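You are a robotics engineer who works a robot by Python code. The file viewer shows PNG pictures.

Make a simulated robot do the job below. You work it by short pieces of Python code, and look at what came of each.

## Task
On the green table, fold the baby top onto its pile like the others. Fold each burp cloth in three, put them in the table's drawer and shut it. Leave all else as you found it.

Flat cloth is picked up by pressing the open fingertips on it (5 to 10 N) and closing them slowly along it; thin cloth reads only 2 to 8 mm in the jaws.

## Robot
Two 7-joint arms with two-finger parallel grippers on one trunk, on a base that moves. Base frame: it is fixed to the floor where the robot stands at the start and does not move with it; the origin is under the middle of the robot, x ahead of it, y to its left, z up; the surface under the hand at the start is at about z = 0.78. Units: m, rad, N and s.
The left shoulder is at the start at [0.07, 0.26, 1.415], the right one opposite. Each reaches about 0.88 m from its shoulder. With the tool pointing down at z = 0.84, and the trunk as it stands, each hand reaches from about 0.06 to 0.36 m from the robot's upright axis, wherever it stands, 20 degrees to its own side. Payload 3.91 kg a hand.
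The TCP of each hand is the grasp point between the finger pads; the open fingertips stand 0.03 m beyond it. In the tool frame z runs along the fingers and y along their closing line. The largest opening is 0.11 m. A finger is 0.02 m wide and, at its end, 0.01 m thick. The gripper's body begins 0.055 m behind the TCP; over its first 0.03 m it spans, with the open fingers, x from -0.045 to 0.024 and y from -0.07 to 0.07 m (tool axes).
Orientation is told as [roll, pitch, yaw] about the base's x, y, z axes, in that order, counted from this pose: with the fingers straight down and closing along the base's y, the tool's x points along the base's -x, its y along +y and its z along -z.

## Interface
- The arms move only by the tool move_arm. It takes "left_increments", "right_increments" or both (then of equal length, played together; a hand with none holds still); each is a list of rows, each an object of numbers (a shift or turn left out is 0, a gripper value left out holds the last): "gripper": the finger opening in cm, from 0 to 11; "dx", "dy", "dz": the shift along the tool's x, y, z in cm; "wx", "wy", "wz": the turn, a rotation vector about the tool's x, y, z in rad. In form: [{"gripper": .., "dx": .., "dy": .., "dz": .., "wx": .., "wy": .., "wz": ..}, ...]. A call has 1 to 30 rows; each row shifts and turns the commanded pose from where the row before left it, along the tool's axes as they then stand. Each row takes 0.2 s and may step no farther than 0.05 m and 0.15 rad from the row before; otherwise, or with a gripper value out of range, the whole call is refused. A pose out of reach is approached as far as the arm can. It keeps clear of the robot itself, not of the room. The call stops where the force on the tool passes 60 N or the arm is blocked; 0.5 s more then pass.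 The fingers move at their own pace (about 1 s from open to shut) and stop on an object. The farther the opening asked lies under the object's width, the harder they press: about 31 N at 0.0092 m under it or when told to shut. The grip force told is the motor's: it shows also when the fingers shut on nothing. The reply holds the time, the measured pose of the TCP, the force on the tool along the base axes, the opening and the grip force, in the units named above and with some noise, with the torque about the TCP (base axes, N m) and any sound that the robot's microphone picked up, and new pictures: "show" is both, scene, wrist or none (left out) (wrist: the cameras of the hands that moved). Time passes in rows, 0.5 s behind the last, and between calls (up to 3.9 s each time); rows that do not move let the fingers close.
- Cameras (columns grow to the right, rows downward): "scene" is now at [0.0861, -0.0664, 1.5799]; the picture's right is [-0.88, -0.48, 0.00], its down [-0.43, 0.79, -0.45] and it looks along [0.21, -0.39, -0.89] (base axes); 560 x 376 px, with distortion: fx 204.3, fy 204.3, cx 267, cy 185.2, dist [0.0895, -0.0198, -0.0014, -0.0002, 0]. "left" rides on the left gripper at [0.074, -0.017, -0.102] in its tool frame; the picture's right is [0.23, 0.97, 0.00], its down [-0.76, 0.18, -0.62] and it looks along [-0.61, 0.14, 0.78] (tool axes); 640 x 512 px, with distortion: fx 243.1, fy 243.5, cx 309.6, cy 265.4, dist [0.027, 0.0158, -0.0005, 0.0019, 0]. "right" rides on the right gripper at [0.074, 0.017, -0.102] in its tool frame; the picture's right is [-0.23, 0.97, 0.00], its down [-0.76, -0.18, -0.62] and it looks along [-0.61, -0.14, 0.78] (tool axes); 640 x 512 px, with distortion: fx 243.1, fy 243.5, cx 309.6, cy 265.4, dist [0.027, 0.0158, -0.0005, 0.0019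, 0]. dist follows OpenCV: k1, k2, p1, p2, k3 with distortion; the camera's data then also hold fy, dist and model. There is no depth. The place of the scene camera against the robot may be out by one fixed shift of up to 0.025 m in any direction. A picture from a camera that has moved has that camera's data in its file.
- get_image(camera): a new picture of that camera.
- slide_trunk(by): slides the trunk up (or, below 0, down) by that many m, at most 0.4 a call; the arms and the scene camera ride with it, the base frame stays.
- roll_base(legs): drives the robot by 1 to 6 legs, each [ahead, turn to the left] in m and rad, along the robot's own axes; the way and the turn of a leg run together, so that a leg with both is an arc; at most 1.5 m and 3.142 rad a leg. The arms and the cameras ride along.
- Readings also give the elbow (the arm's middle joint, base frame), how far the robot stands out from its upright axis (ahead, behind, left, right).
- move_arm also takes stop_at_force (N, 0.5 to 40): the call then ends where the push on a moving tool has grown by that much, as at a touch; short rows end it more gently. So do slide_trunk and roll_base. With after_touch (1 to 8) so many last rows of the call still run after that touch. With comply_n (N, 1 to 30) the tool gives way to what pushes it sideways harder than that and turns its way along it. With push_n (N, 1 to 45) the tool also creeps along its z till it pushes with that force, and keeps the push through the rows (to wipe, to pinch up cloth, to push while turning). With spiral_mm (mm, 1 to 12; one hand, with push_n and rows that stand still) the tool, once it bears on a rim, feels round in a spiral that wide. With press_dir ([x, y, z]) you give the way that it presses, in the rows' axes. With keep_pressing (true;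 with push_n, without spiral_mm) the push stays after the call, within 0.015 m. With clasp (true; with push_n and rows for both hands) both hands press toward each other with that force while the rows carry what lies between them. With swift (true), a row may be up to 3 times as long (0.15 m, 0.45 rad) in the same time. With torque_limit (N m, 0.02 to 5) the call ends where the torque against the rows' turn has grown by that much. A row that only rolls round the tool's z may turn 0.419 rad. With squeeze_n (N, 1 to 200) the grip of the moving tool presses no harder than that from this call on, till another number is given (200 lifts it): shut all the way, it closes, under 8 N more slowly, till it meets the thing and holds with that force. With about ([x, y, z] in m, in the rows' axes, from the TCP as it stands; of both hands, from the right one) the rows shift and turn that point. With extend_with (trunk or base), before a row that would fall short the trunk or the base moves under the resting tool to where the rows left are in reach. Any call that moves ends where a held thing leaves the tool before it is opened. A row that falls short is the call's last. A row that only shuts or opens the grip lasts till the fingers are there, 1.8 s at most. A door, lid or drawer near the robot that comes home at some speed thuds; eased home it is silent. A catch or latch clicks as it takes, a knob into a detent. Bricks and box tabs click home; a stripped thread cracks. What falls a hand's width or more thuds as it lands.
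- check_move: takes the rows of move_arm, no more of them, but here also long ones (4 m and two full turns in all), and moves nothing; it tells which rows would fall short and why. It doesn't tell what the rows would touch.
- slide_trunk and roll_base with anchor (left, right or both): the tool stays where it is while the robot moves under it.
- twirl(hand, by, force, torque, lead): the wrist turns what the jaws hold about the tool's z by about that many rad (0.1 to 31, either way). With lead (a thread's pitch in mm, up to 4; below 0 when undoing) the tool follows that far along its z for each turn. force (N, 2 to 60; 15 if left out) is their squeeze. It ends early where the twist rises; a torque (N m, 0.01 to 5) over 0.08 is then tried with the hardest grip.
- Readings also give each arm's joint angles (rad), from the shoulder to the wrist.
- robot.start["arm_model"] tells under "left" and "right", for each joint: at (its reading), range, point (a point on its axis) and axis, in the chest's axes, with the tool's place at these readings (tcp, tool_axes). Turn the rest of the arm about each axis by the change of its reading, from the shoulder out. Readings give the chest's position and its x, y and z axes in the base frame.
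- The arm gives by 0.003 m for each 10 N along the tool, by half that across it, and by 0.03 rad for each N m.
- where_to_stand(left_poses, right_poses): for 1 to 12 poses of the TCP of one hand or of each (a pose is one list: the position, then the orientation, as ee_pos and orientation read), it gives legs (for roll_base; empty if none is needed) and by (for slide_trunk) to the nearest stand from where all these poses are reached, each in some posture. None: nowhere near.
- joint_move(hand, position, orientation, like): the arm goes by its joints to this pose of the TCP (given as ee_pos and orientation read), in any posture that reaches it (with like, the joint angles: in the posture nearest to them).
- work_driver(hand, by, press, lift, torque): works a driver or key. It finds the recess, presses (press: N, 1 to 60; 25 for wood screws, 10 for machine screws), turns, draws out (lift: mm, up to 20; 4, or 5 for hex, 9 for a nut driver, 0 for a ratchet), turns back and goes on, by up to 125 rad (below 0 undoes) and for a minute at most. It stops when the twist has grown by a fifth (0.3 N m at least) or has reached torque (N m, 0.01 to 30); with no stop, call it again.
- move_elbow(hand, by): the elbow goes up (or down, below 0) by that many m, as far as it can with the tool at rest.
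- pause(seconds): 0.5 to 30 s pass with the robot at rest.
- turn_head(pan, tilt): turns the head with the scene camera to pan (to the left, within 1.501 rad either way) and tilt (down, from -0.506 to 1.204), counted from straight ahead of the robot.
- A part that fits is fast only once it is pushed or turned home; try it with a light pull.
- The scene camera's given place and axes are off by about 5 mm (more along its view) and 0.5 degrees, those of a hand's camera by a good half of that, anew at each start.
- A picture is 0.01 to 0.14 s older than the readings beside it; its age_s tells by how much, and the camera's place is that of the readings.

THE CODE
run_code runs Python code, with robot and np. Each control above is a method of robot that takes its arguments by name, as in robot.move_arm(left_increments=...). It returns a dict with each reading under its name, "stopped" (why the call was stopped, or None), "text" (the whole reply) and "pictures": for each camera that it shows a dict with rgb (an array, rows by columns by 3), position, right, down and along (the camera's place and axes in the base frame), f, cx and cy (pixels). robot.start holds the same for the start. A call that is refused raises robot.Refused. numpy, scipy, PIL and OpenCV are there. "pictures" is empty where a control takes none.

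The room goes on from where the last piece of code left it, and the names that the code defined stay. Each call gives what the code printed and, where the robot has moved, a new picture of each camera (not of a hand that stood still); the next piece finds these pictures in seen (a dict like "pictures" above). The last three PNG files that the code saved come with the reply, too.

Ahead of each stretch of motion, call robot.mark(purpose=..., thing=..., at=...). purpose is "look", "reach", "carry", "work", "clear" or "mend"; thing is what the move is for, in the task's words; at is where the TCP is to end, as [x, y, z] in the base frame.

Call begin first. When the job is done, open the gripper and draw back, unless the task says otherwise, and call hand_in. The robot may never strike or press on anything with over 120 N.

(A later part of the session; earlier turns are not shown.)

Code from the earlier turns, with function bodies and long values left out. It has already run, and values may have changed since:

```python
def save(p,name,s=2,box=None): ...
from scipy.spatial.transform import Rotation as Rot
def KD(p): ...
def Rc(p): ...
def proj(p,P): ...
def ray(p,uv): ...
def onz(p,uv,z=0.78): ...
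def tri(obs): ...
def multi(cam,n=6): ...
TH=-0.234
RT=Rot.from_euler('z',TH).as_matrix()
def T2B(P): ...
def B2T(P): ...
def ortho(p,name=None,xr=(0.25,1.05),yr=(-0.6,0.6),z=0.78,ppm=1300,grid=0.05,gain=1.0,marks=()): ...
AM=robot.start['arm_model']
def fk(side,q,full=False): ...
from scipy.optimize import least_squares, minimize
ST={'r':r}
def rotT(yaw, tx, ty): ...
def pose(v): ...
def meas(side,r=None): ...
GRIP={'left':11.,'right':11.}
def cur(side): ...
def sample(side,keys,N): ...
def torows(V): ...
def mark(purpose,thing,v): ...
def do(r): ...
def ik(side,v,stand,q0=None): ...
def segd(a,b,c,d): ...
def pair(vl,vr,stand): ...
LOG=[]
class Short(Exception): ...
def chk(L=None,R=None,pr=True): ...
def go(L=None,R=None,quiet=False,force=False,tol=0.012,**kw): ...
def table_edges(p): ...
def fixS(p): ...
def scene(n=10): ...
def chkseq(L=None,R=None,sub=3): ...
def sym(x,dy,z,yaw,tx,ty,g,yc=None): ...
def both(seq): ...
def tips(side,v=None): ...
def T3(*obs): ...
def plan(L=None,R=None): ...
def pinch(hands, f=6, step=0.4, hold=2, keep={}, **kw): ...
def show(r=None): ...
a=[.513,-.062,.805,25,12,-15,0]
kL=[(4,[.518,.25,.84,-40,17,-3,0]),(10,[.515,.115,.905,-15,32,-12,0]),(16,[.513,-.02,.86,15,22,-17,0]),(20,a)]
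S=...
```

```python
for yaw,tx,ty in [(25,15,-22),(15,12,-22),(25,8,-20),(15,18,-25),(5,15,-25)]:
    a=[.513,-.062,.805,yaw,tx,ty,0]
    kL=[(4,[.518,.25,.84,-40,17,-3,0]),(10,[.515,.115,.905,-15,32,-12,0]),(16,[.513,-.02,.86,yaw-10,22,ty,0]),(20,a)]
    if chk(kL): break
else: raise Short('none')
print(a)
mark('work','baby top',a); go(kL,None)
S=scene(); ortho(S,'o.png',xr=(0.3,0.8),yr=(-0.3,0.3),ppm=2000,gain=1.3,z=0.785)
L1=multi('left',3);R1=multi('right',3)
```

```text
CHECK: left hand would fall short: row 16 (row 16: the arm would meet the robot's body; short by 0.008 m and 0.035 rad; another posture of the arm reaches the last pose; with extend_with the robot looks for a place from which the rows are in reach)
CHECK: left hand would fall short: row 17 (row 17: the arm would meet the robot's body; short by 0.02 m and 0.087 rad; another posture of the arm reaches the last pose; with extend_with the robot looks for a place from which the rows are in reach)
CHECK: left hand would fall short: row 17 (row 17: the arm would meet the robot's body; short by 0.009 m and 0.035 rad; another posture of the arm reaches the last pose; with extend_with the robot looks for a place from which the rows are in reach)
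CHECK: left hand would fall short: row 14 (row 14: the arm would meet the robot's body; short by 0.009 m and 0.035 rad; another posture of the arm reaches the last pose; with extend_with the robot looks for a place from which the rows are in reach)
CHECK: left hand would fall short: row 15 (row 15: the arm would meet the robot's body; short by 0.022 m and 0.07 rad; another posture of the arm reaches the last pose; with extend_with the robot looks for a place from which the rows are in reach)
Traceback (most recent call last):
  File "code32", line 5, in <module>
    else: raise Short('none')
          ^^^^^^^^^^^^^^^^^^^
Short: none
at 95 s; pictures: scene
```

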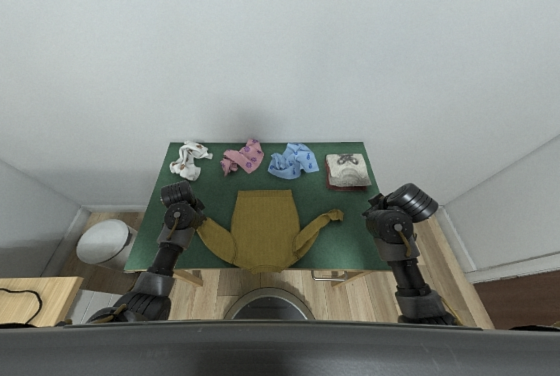

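```python
import itertools
def ok(L=None,R=None): return chk(L,R,pr=False)
found=None
for (yaw,tx,ty),(tx2,ty2),(tx1,ty1) in itertools.product([(30,5,-5),(30,8,-10),(30,0,-10),(35,12,-5)],[(18,-10),(14,-12),(20,-5)],[(30,-10),(26,-14)]):
    a=[.513,-.062,.805,yaw,tx,ty,0]
    kL=[(4,[.518,.25,.84,-40,17,-3,0]),(10,[.515,.115,.905,-15,tx1,ty1,0]),(16,[.513,-.02,.86,yaw-12,tx2,ty2,0]),(20,a)]
    if ok(kL): found=kL;break
print(found)
if found:
    mark('work','baby top',a); go(kL,None)
    S=scene(); ortho(S,'o.png',xr=(0.3,0.8),yr=(-0.3,0.3),ppm=2000,gain=1.3,z=0.785)
    L1=multi('left',3);R1=multi('right',3)
```

```text
None
at 95 s; pictures: scene
```

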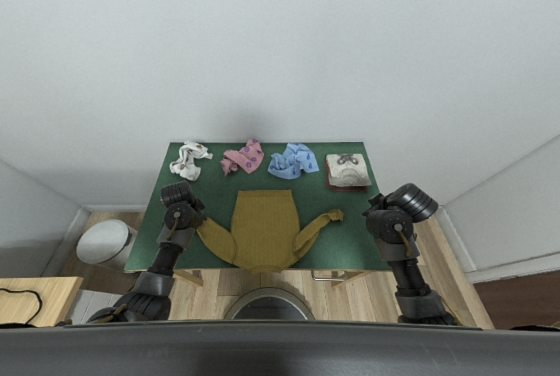

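```python
def stand_now():
    r=ST['r']; x,y,h=r['robot x, y, heading']; p=B2T([x,y,0]); return (p[0],p[1],np.degrees(h-TH),r['chest position'][2])
def trace(side,keys,every=2):
    out,Vs=plan(**{side[0].upper():keys}); q=np.array(ST['r'][side+'_joint angles']); x0,y0,h,zc=stand_now()
    Rb=RT@Rot.from_euler('z',h,degrees=True).as_matrix(); o=T2B([x0,y0,zc]); lo,hi=np.array(AM[side]['range']).T
    for i,v in enumerate(Vs[side]):
        p,R=pose(v); p=Rb.T@(p-o); R=Rb.T@R; q0=q.copy()
        def f(q):
            t,A=fk(side,q); return np.r_[(t-p)*10,Rot.from_matrix(A@R.T).as_rotvec()*2,0.01*(q-q0)]
        s=least_squares(f,np.clip(q,lo+1e-3,hi-1e-3),bounds=(lo,hi)); q=s.x
        if i%every==0: print(i,v[:6].round(2),q.round(2),'elb',B2T(Rb@fk(side,q,True)[2][3]+o).round(2))
a=[.513,-.062,.805,30,5,-5,0]
kL=[(4,[.518,.25,.84,-40,17,-3,0]),(10,[.515,.115,.905,-15,30,-10,0]),(16,[.513,-.02,.86,18,18,-10,0]),(20,a)]
trace('left',kL); chk(kL)
```

```text
0 [  0.52   0.28   0.78 -45.09   0.2    0.2 ] [ 0.1   0.08 -0.18  1.64  0.53 -1.74 -1.14] elb [0.22 0.29 0.98]
2 [  0.52   0.27   0.81 -43.49   7.14  -0.93] [ 0.04  0.07 -0.19  1.78  0.56 -1.7  -1.12] elb [0.19 0.29 0.98]
4 [  0.52   0.25   0.84 -40.    17.    -3.  ] [-0.04  0.05 -0.21  1.97  0.6  -1.62 -1.07] elb [0.16 0.28 0.98]
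6 [  0.52   0.22   0.87 -33.95  22.97  -5.65] [-0.07  0.06 -0.31  2.07  0.64 -1.57 -0.91] elb [0.15 0.28 0.98]
8 [  0.52   0.17   0.89 -24.86  27.93  -8.6 ] [-0.04  0.16 -0.55  2.14  0.68 -1.52 -0.53] elb [0.16 0.31 0.98]
10 [  0.52   0.12   0.9  -15.    30.   -10.  ] [ 0.13  0.3  -0.91  2.14  0.69 -1.51  0.02] elb [0.22 0.36 0.99]
12 [  0.51   0.07   0.9   -3.92  28.01 -10.  ] [ 0.27  0.27 -1.11  2.05  0.73 -1.56  0.36] elb [0.26 0.34 1.  ]
14 [ 5.100e-01  2.000e-02  8.800e-01  8.170e+00  2.335e+01 -1.000e+01] [ 0.28  0.11 -1.1   1.89  0.8  -1.58  0.48] elb [0.27 0.29 1.  ]
16 [  0.51  -0.02   0.86  18.    18.   -10.  ] [ 0.24 -0.04 -1.01  1.73  0.82 -1.58  0.52] elb [0.26 0.23 1.  ]
18 [ 0.51 -0.05  0.83 25.9  10.24 -7.5 ] [ 0.24 -0.2  -0.89  1.49  0.82 -1.58  0.55] elb [0.26 0.17 1.01]
20 [ 0.51 -0.06  0.8  30.    5.   -5.  ] [ 0.27 -0.29 -0.82  1.29  0.8  -1.56  0.58] elb [0.26 0.14 1.02]
CHECK: left hand would fall short: row 18, 19, 20 (row 18: the arm would meet the robot's body; short by 0.019 m and 0.087 rad; another posture of the arm reaches the last pose; with extend_with the robot looks for a place from which the rows are in reach)
at 95 s; pictures: scene
```

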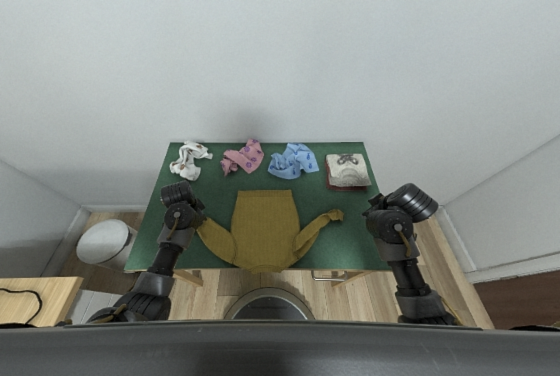

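```python
a=[.513,-.062,.805,25,12,-15,0]
kL=[(4,[.518,.25,.84,-40,17,-3,0]),(9,[.515,.115,.905,-15,32,-12,0]),(17,[.513,-.02,.86,15,22,-17,0]),(28,a)]
if not chk(kL):
    do(robot.move_elbow(hand='left',by=0.035))
    kL=[(4,[.518,.25,.84,-40,17,-3,0]),(10,[.515,.115,.905,-15,32,-12,0]),(16,[.513,-.02,.86,15,22,-17,0]),(20,a)]
if chk(kL):
    mark('work','baby top',a); go(kL,None)
    S=scene(); ortho(S,'o.png',xr=(0.3,0.8),yr=(-0.3,0.3),ppm=2000,gain=1.3,z=0.785)
    L1=multi('left',3);R1=multi('right',3)
```

```text
CHECK: left hand would fall short: row 23 (row 23: the arm would meet the robot's body; short by 0.006 m and 0.017 rad; another posture of the arm reaches the last pose; with extend_with the robot looks for a place from which the rows are in reach)
t 96.0 stopped: None | base [0.0791, -0.0091, -0.233] chest z 1.3573
  left tip [0.519, 0.279, 0.783] ang [-45.0, 0.0, 0.0] w 0.0048 gf 4.0 F [-0.0, 0.9, 8.0] q [0.2, 0.17, -0.46, 1.54, 1.24, -1.81, -1.59] elb [0.25, 0.32, 0.99]
  right tip [0.52, -0.33, 0.87] ang [35.0, 18.0, 0.0] w 0.0329 gf 0.0 F [0.2, 0.0, 0.0] q [0.01, 0.21, -0.16, 2.0, 1.02, -1.75, -1.41] elb [0.19, -0.33, 0.99]
  >> left hand out of reach, approached as far as the arm can: row 1
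CHECK: left hand would fall short: row 18 (row 18: the arm would meet the robot's body; short by 0.01 m and 0.035 rad; another posture of the arm reaches the last pose; with extend_with the robot looks for a place from which the rows are in reach)
at 96 s; pictures: scene
```

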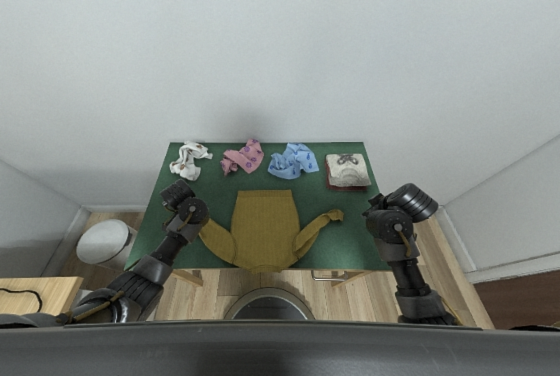

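```python
for yend,zend in [(-.058,.82),(-.05,.835),(-.04,.85),(-.03,.86)]:
  found=None
  for yaw,tx,ty in [(25,12,-12),(25,15,-8),(30,10,-10),(20,14,-15),(35,16,-5)]:
    a=[.513,yend,zend,yaw,tx,ty,0]
    kL=[(4,[.518,.25,.84,-40,17,-3,0]),(10,[.515,.115,.905,-12,32,-10,0]),(20,a)]
    if ok(kL): found=kL;break
  if found: break
print(found)
if found:
    mark('work','baby top',a); go(kL,None)
    S=scene(); ortho(S,'o.png',xr=(0.3,0.8),yr=(-0.3,0.3),ppm=2000,gain=1.3,z=0.785)
    L1=multi('left',3);R1=multi('right',3)
```

```text
[(4, [0.518, 0.25, 0.84, -40, 17, -3, 0]), (10, [0.515, 0.115, 0.905, -12, 32, -10, 0]), (20, [0.513, -0.058, 0.82, 25, 15, -8, 0])]
t 101.9 stopped: None | base [0.0791, -0.0091, -0.233] chest z 1.3579
  left tip [0.512, -0.058, 0.819] ang [25.0, 15.0, -8.0] w 0.0044 gf 3.4 F [0.3, -0.0, -0.1] q [0.21, -0.13, -0.9, 1.53, 0.39, -1.49, 0.96] elb [0.25, 0.2, 1.0]
  right tip [0.52, -0.329, 0.87] ang [35.0, 18.0, 0.0] w 0.0329 gf 0.1 F [0.1, 0.1, -0.4] q [0.01, 0.21, -0.16, 2.0, 1.02, -1.75, -1.41] elb [0.19, -0.32, 0.99]
at 102 s; pictures: scene, left, o.png
```

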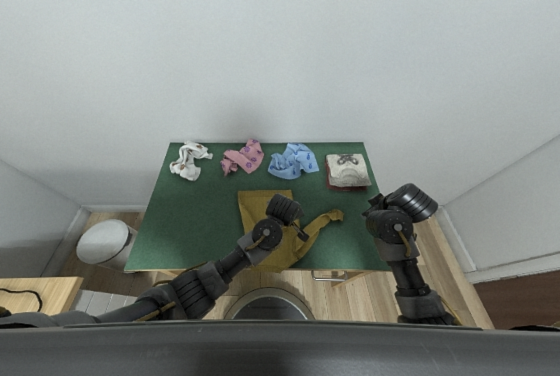

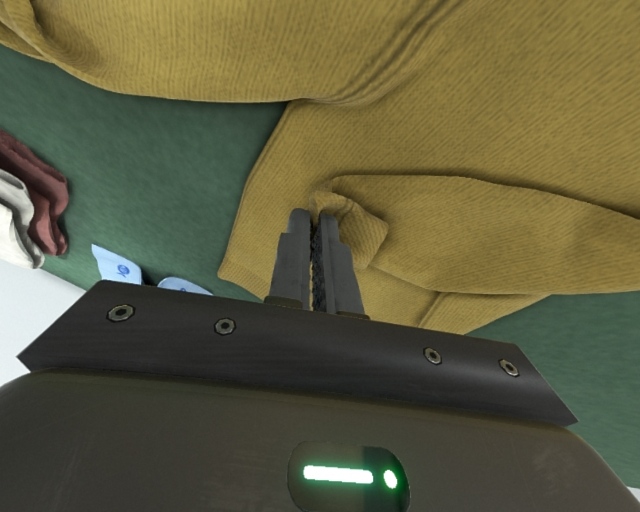

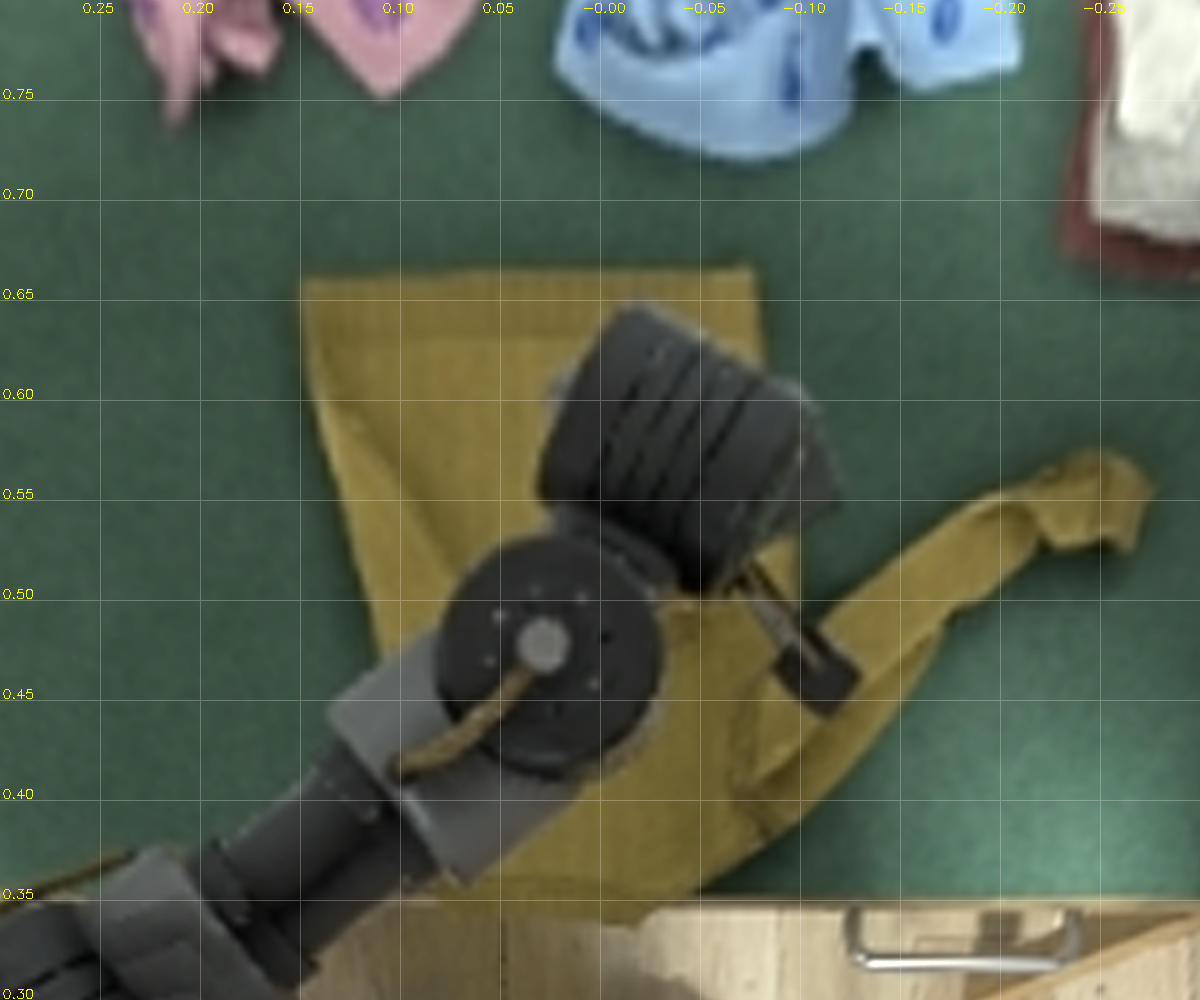

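```python
a=[.574,.018,.802,72,18,-5,0]
kL=[(6,[.548,-.018,.825,50,17,-6,0]),(12,a)]
mark('work','baby top',a); go(kL,quiet=True)
a2=[.578,.017,.802,72,18,-5,2.6]; a3=[.612,.008,.812,72,16,-5,3.4]; a4=[.63,.07,.86,50,14,-5,3.4]; a5=[.62,.17,.87,10,18,-3,3.4]
mark('clear','baby top',a5); go([(3,a2),(7,a3),(12,a4),(18,a5)])
S=scene(); ortho(S,'o.png',xr=(0.3,0.8),yr=(-0.3,0.3),ppm=2000,gain=1.3,z=0.785)
L1=multi('left',3);ortho(L1,'ol.png',xr=(0.45,0.72),yr=(-0.1,0.22),ppm=3500,z=0.787,grid=0.02)
```

```text
t 109.9 stopped: None | base [0.0791, -0.0092, -0.233] chest z 1.3573
  left tip [0.62, 0.17, 0.87] ang [10.0, 18.0, -3.0] w 0.0345 gf 0.1 F [0.2, -0.3, -0.3] q [0.22, -0.08, -0.07, 1.71, -0.48, -1.63, 0.72] elb [0.26, 0.24, 1.0]
  right tip [0.52, -0.329, 0.87] ang [35.0, 18.0, 0.0] w 0.0329 gf 0.0 F [0.2, 0.1, -0.5] q [0.01, 0.21, -0.16, 2.0, 1.02, -1.75, -1.41] elb [0.19, -0.33, 0.99]
at 110 s; pictures: scene, left, o.png, ol.png
```

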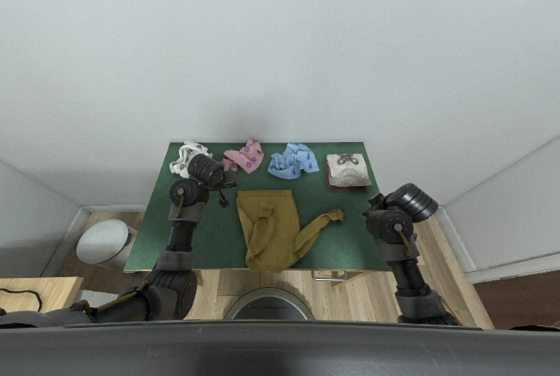

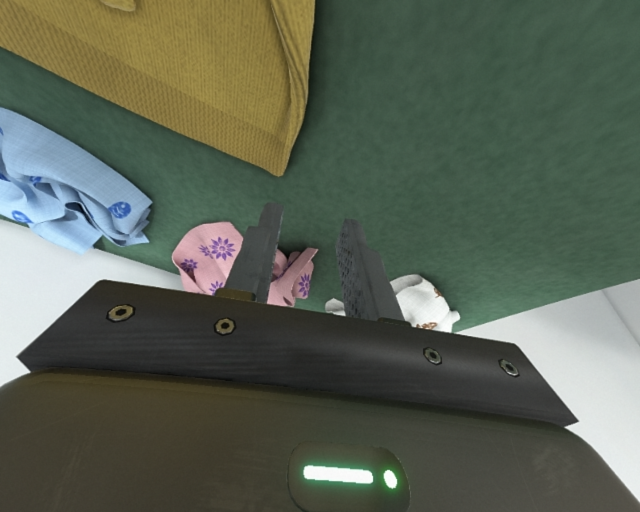

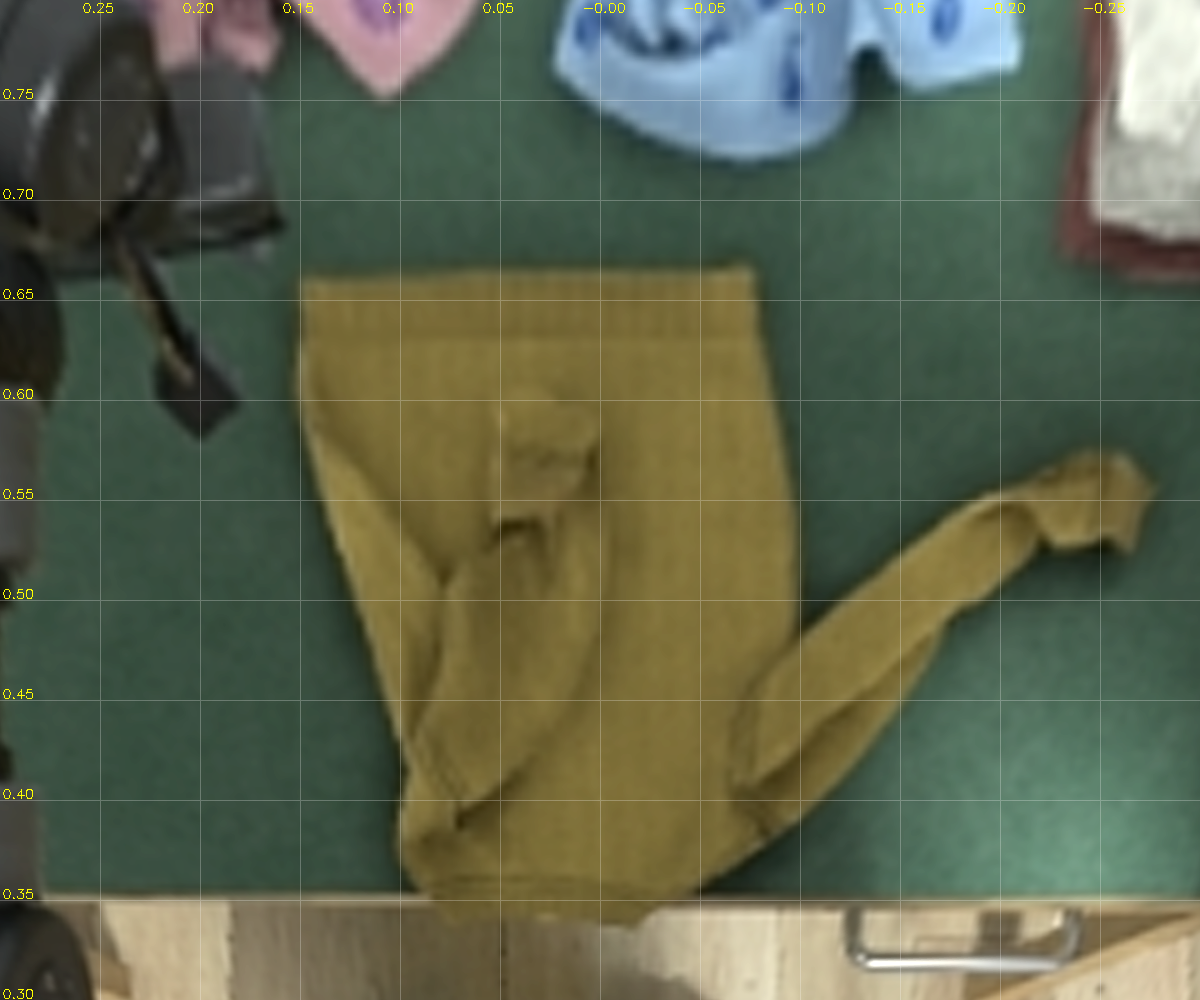

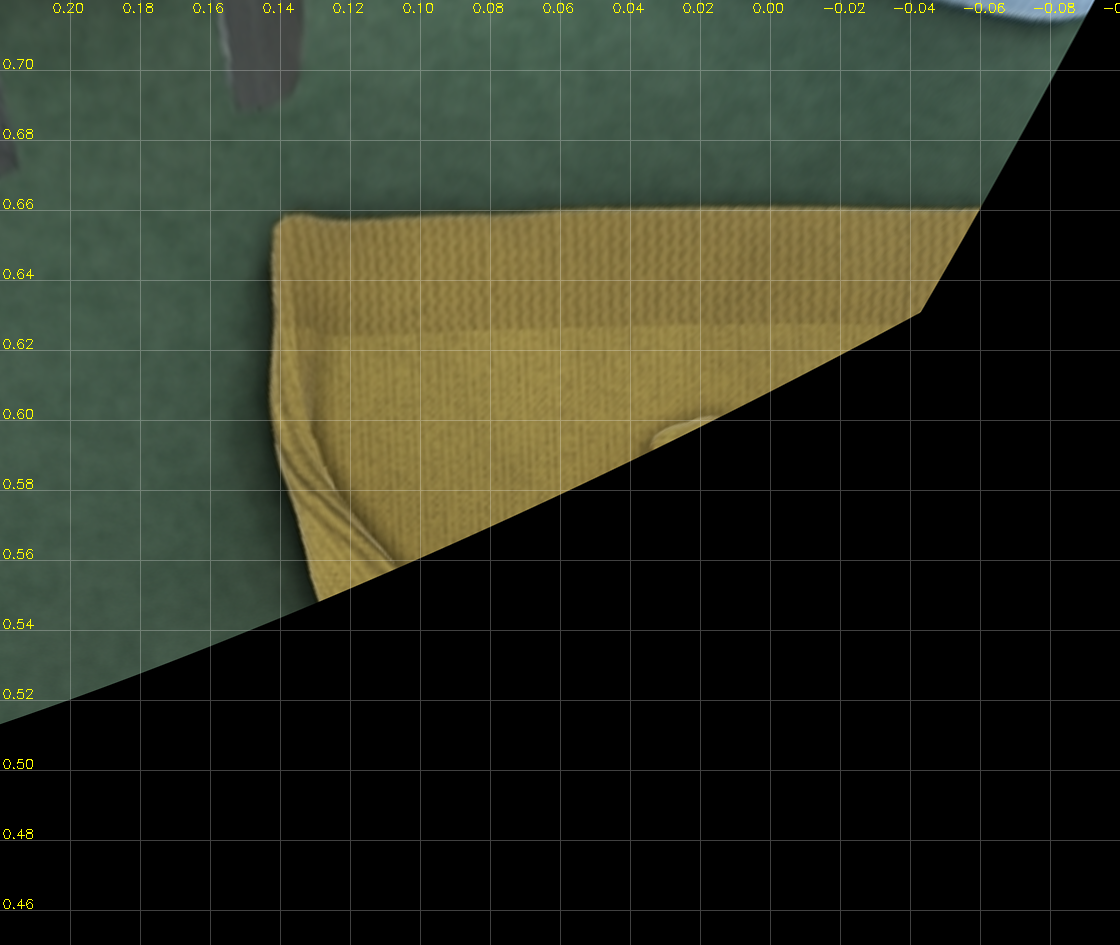

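```python
a=[.628,.129,.785,0,0,0,3.7]
mark('reach','baby top',a); go([(6,[.628,.131,.808,1,2,0,3.7]),(9,a)],quiet=True)
mark('work','baby top',a); pinch(['left'],keep={'left':(0,-1)})
L1=multi('left',3); save(L1,'a.png',4,(150,60,450,330))
```

```text
t 114.4 stopped: None | base [0.0791, -0.0092, -0.233] chest z 1.3574
  left tip [0.629, 0.113, 0.782] ang [0.0, 0.0, -0.0] w 0.0045 gf 4.9 F [0.5, 1.4, 5.8] q [0.46, -0.11, -0.22, 1.1, -0.42, -1.56, 0.68] elb [0.34, 0.22, 1.03]
  right tip [0.52, -0.329, 0.87] ang [35.0, 18.0, 0.0] w 0.0329 gf 0.1 F [0.1, 0.2, -0.2] q [0.01, 0.21, -0.16, 2.0, 1.02, -1.75, -1.41] elb [0.19, -0.33, 0.99]
at 114 s; pictures: scene, left, a.png
```

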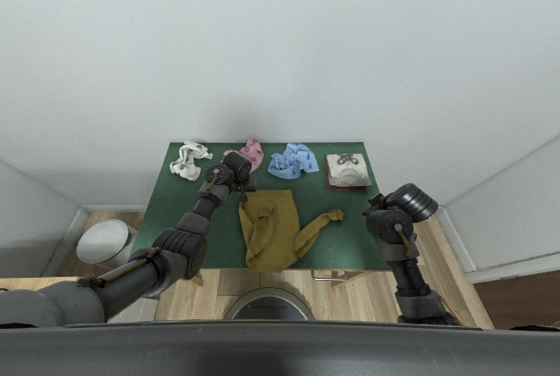

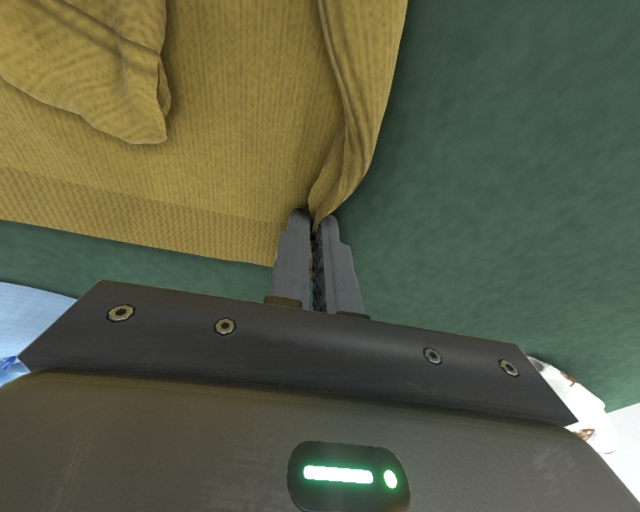

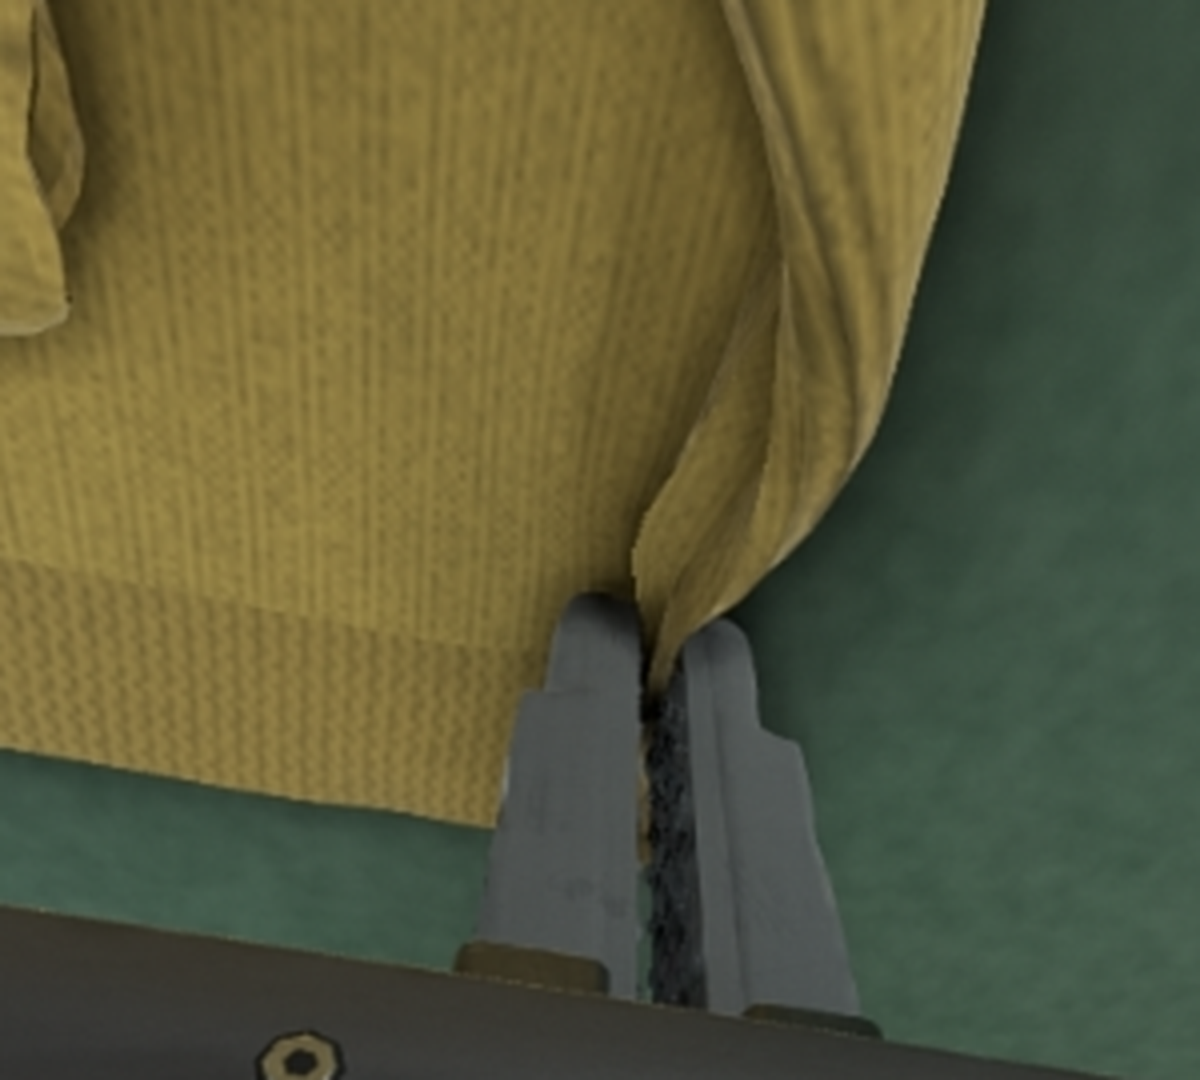

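```python
a=[.630,.070,.796,0,4,6,0]
mark('work','baby top',a); go([(3,[.629,.105,.806,0,2,0,0]),(7,[.63,.080,.806,0,4,4,0]),(10,a)],quiet=True)
L1=multi('left',3); save(L1,'a.png',4,(150,60,450,330))
go([(4,[.630,.056,.796,0,4,6,3.6]),(9,[.630,.026,.795,0,4,6,3.6]),(12,[.628,.022,.825,0,8,0,3.6]),(18,[.60,.10,.88,0,20,-5,3.6])])
S=scene(); ortho(S,'o.png',xr=(0.3,0.8),yr=(-0.3,0.3),ppm=2000,gain=1.3,z=0.785)
L1=multi('left',3);ortho(L1,'ol.png',xr=(0.45,0.72),yr=(-0.1,0.22),ppm=3500,z=0.787,grid=0.02)
```

```text
t 121.4 stopped: None | base [0.0791, -0.0092, -0.233] chest z 1.3573
  left tip [0.6, 0.099, 0.88] ang [-0.0, 20.0, -5.0] w 0.036 gf 0.1 F [0.0, -0.2, -0.2] q [0.21, -0.06, -0.31, 1.76, -0.4, -1.62, 0.71] elb [0.26, 0.24, 0.99]
  right tip [0.52, -0.329, 0.87] ang [35.0, 18.0, 0.0] w 0.0329 gf 0.1 F [-0.1, 0.2, -0.3] q [0.01, 0.21, -0.16, 2.0, 1.02, -1.75, -1.41] elb [0.19, -0.33, 0.99]
at 121 s; pictures: scene, left, a.png, o.png, ol.png
```

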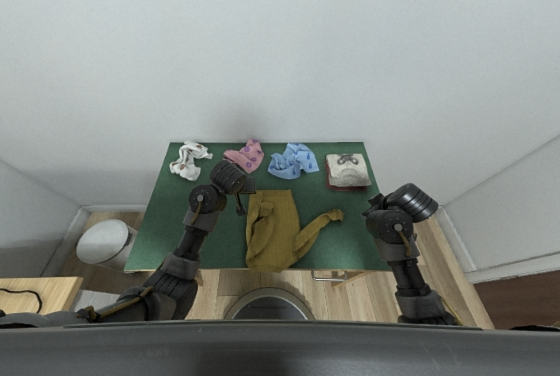

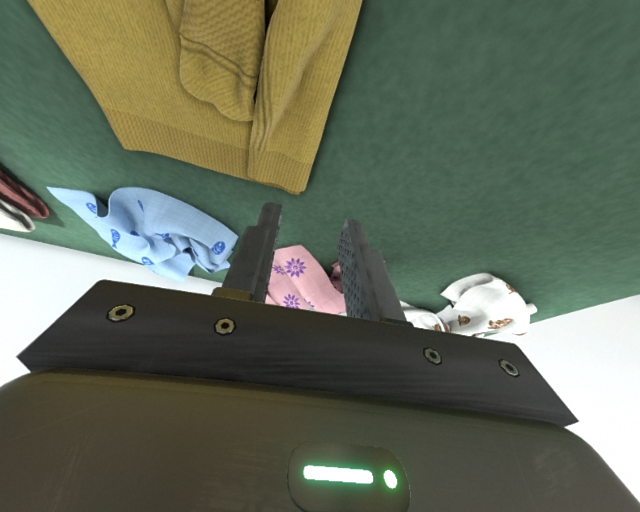

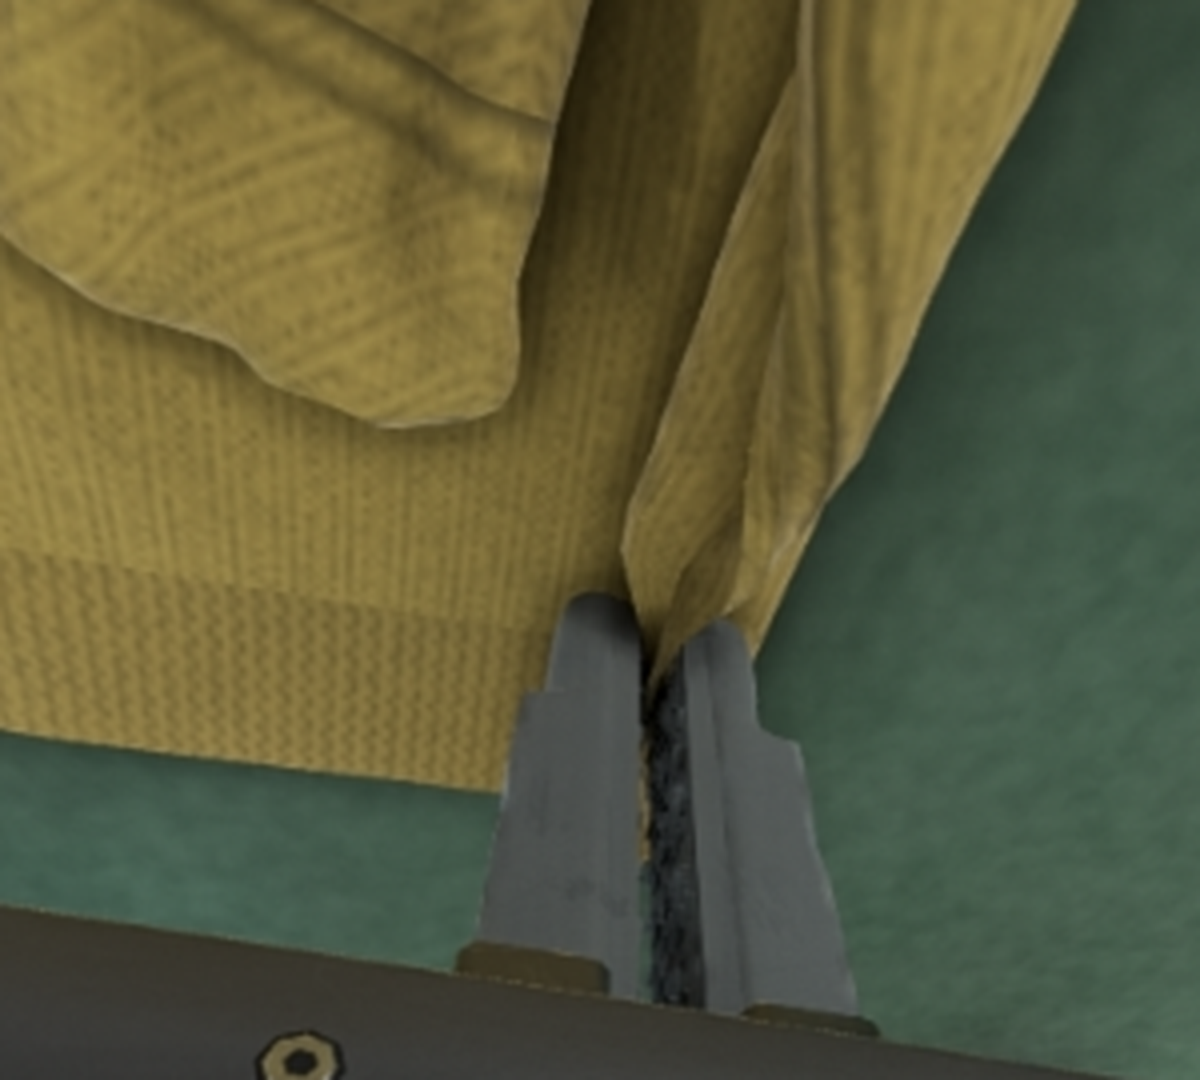

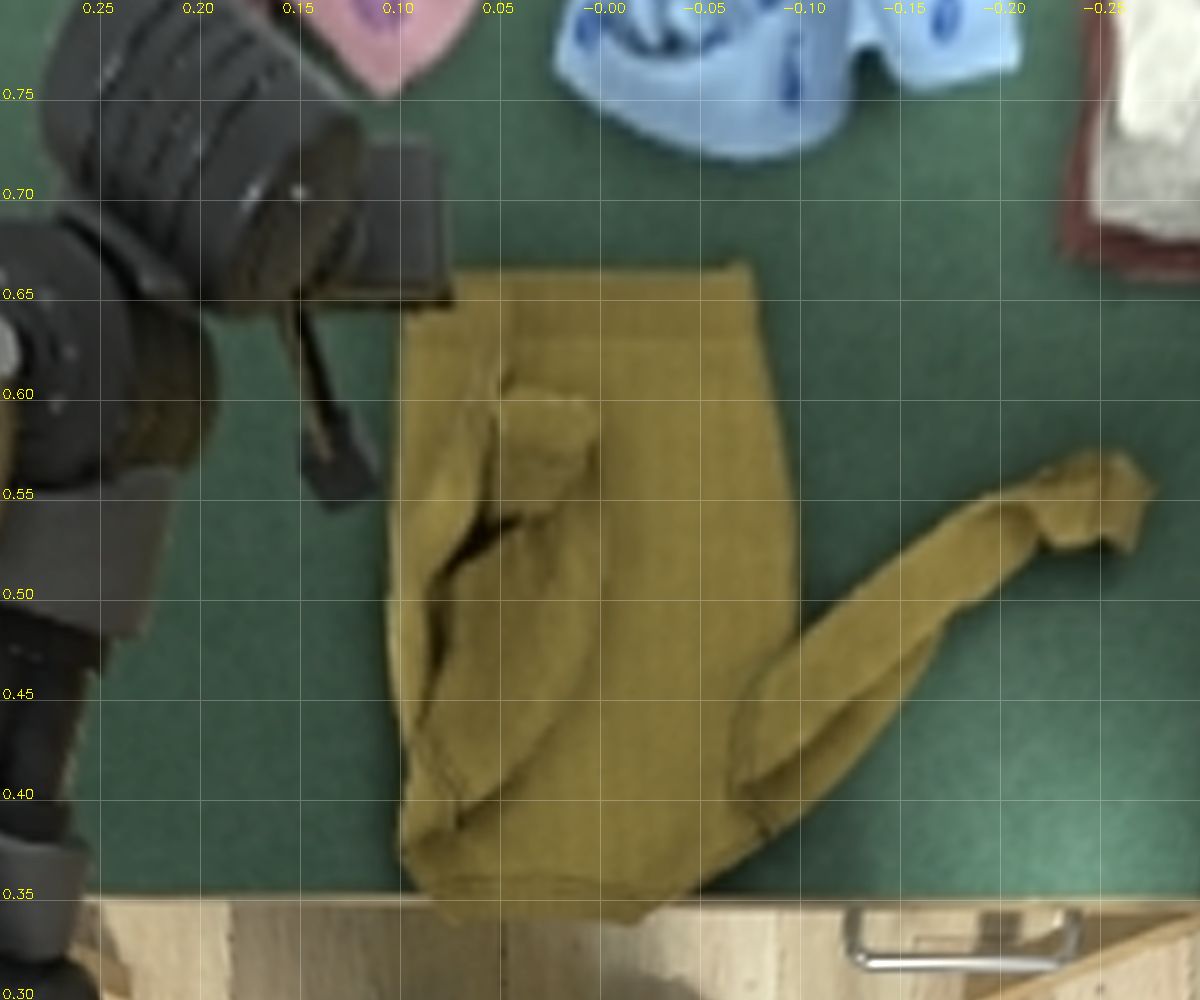

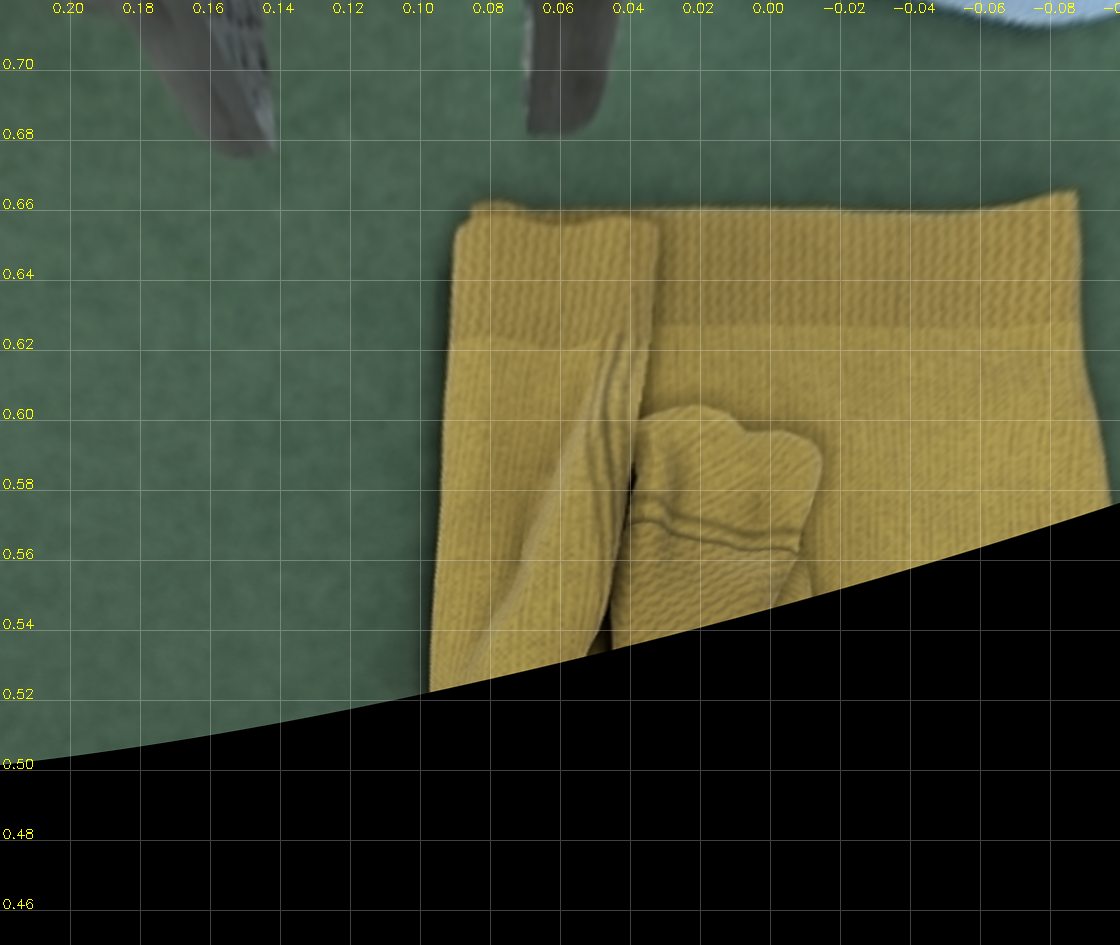

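```python
b=[.545,-.262,.835,70,6,0,4.2]; a=[.55,.24,.88,-30,22,-15,3.6]
mark('reach','baby top',b); go([(9,a)],[(9,b)])
R1=multi('right',5); save(R1,'b.png',4,(230,80,640,330))
ortho(R1,'or.png',xr=(0.36,0.62),yr=(-0.31,-0.04),ppm=4000,z=0.792,grid=0.02,gain=1.3,marks=tips('right'))
L1=multi('left',3); save(L1,'a.png',3,(0,80,400,340))
```

```text
t 125.6 stopped: None | base [0.0791, -0.0092, -0.233] chest z 1.3576
  left tip [0.55, 0.24, 0.881] ang [-30.0, 22.0, -15.0] w 0.036 gf 0.0 F [0.3, -0.7, -0.4] q [0.06, -0.17, 0.06, 1.99, 0.8, -1.73, -1.38] elb [0.2, 0.21, 0.99]
  right tip [0.545, -0.262, 0.835] ang [70.0, 6.0, -0.0] w 0.0419 gf 0.0 F [-0.2, 0.3, -0.4] q [0.15, 0.17, -0.33, 1.76, 0.77, -1.82, -1.65] elb [0.24, -0.31, 0.99]
at 126 s; pictures: scene, right, left, b.png, or.png, a.png
```

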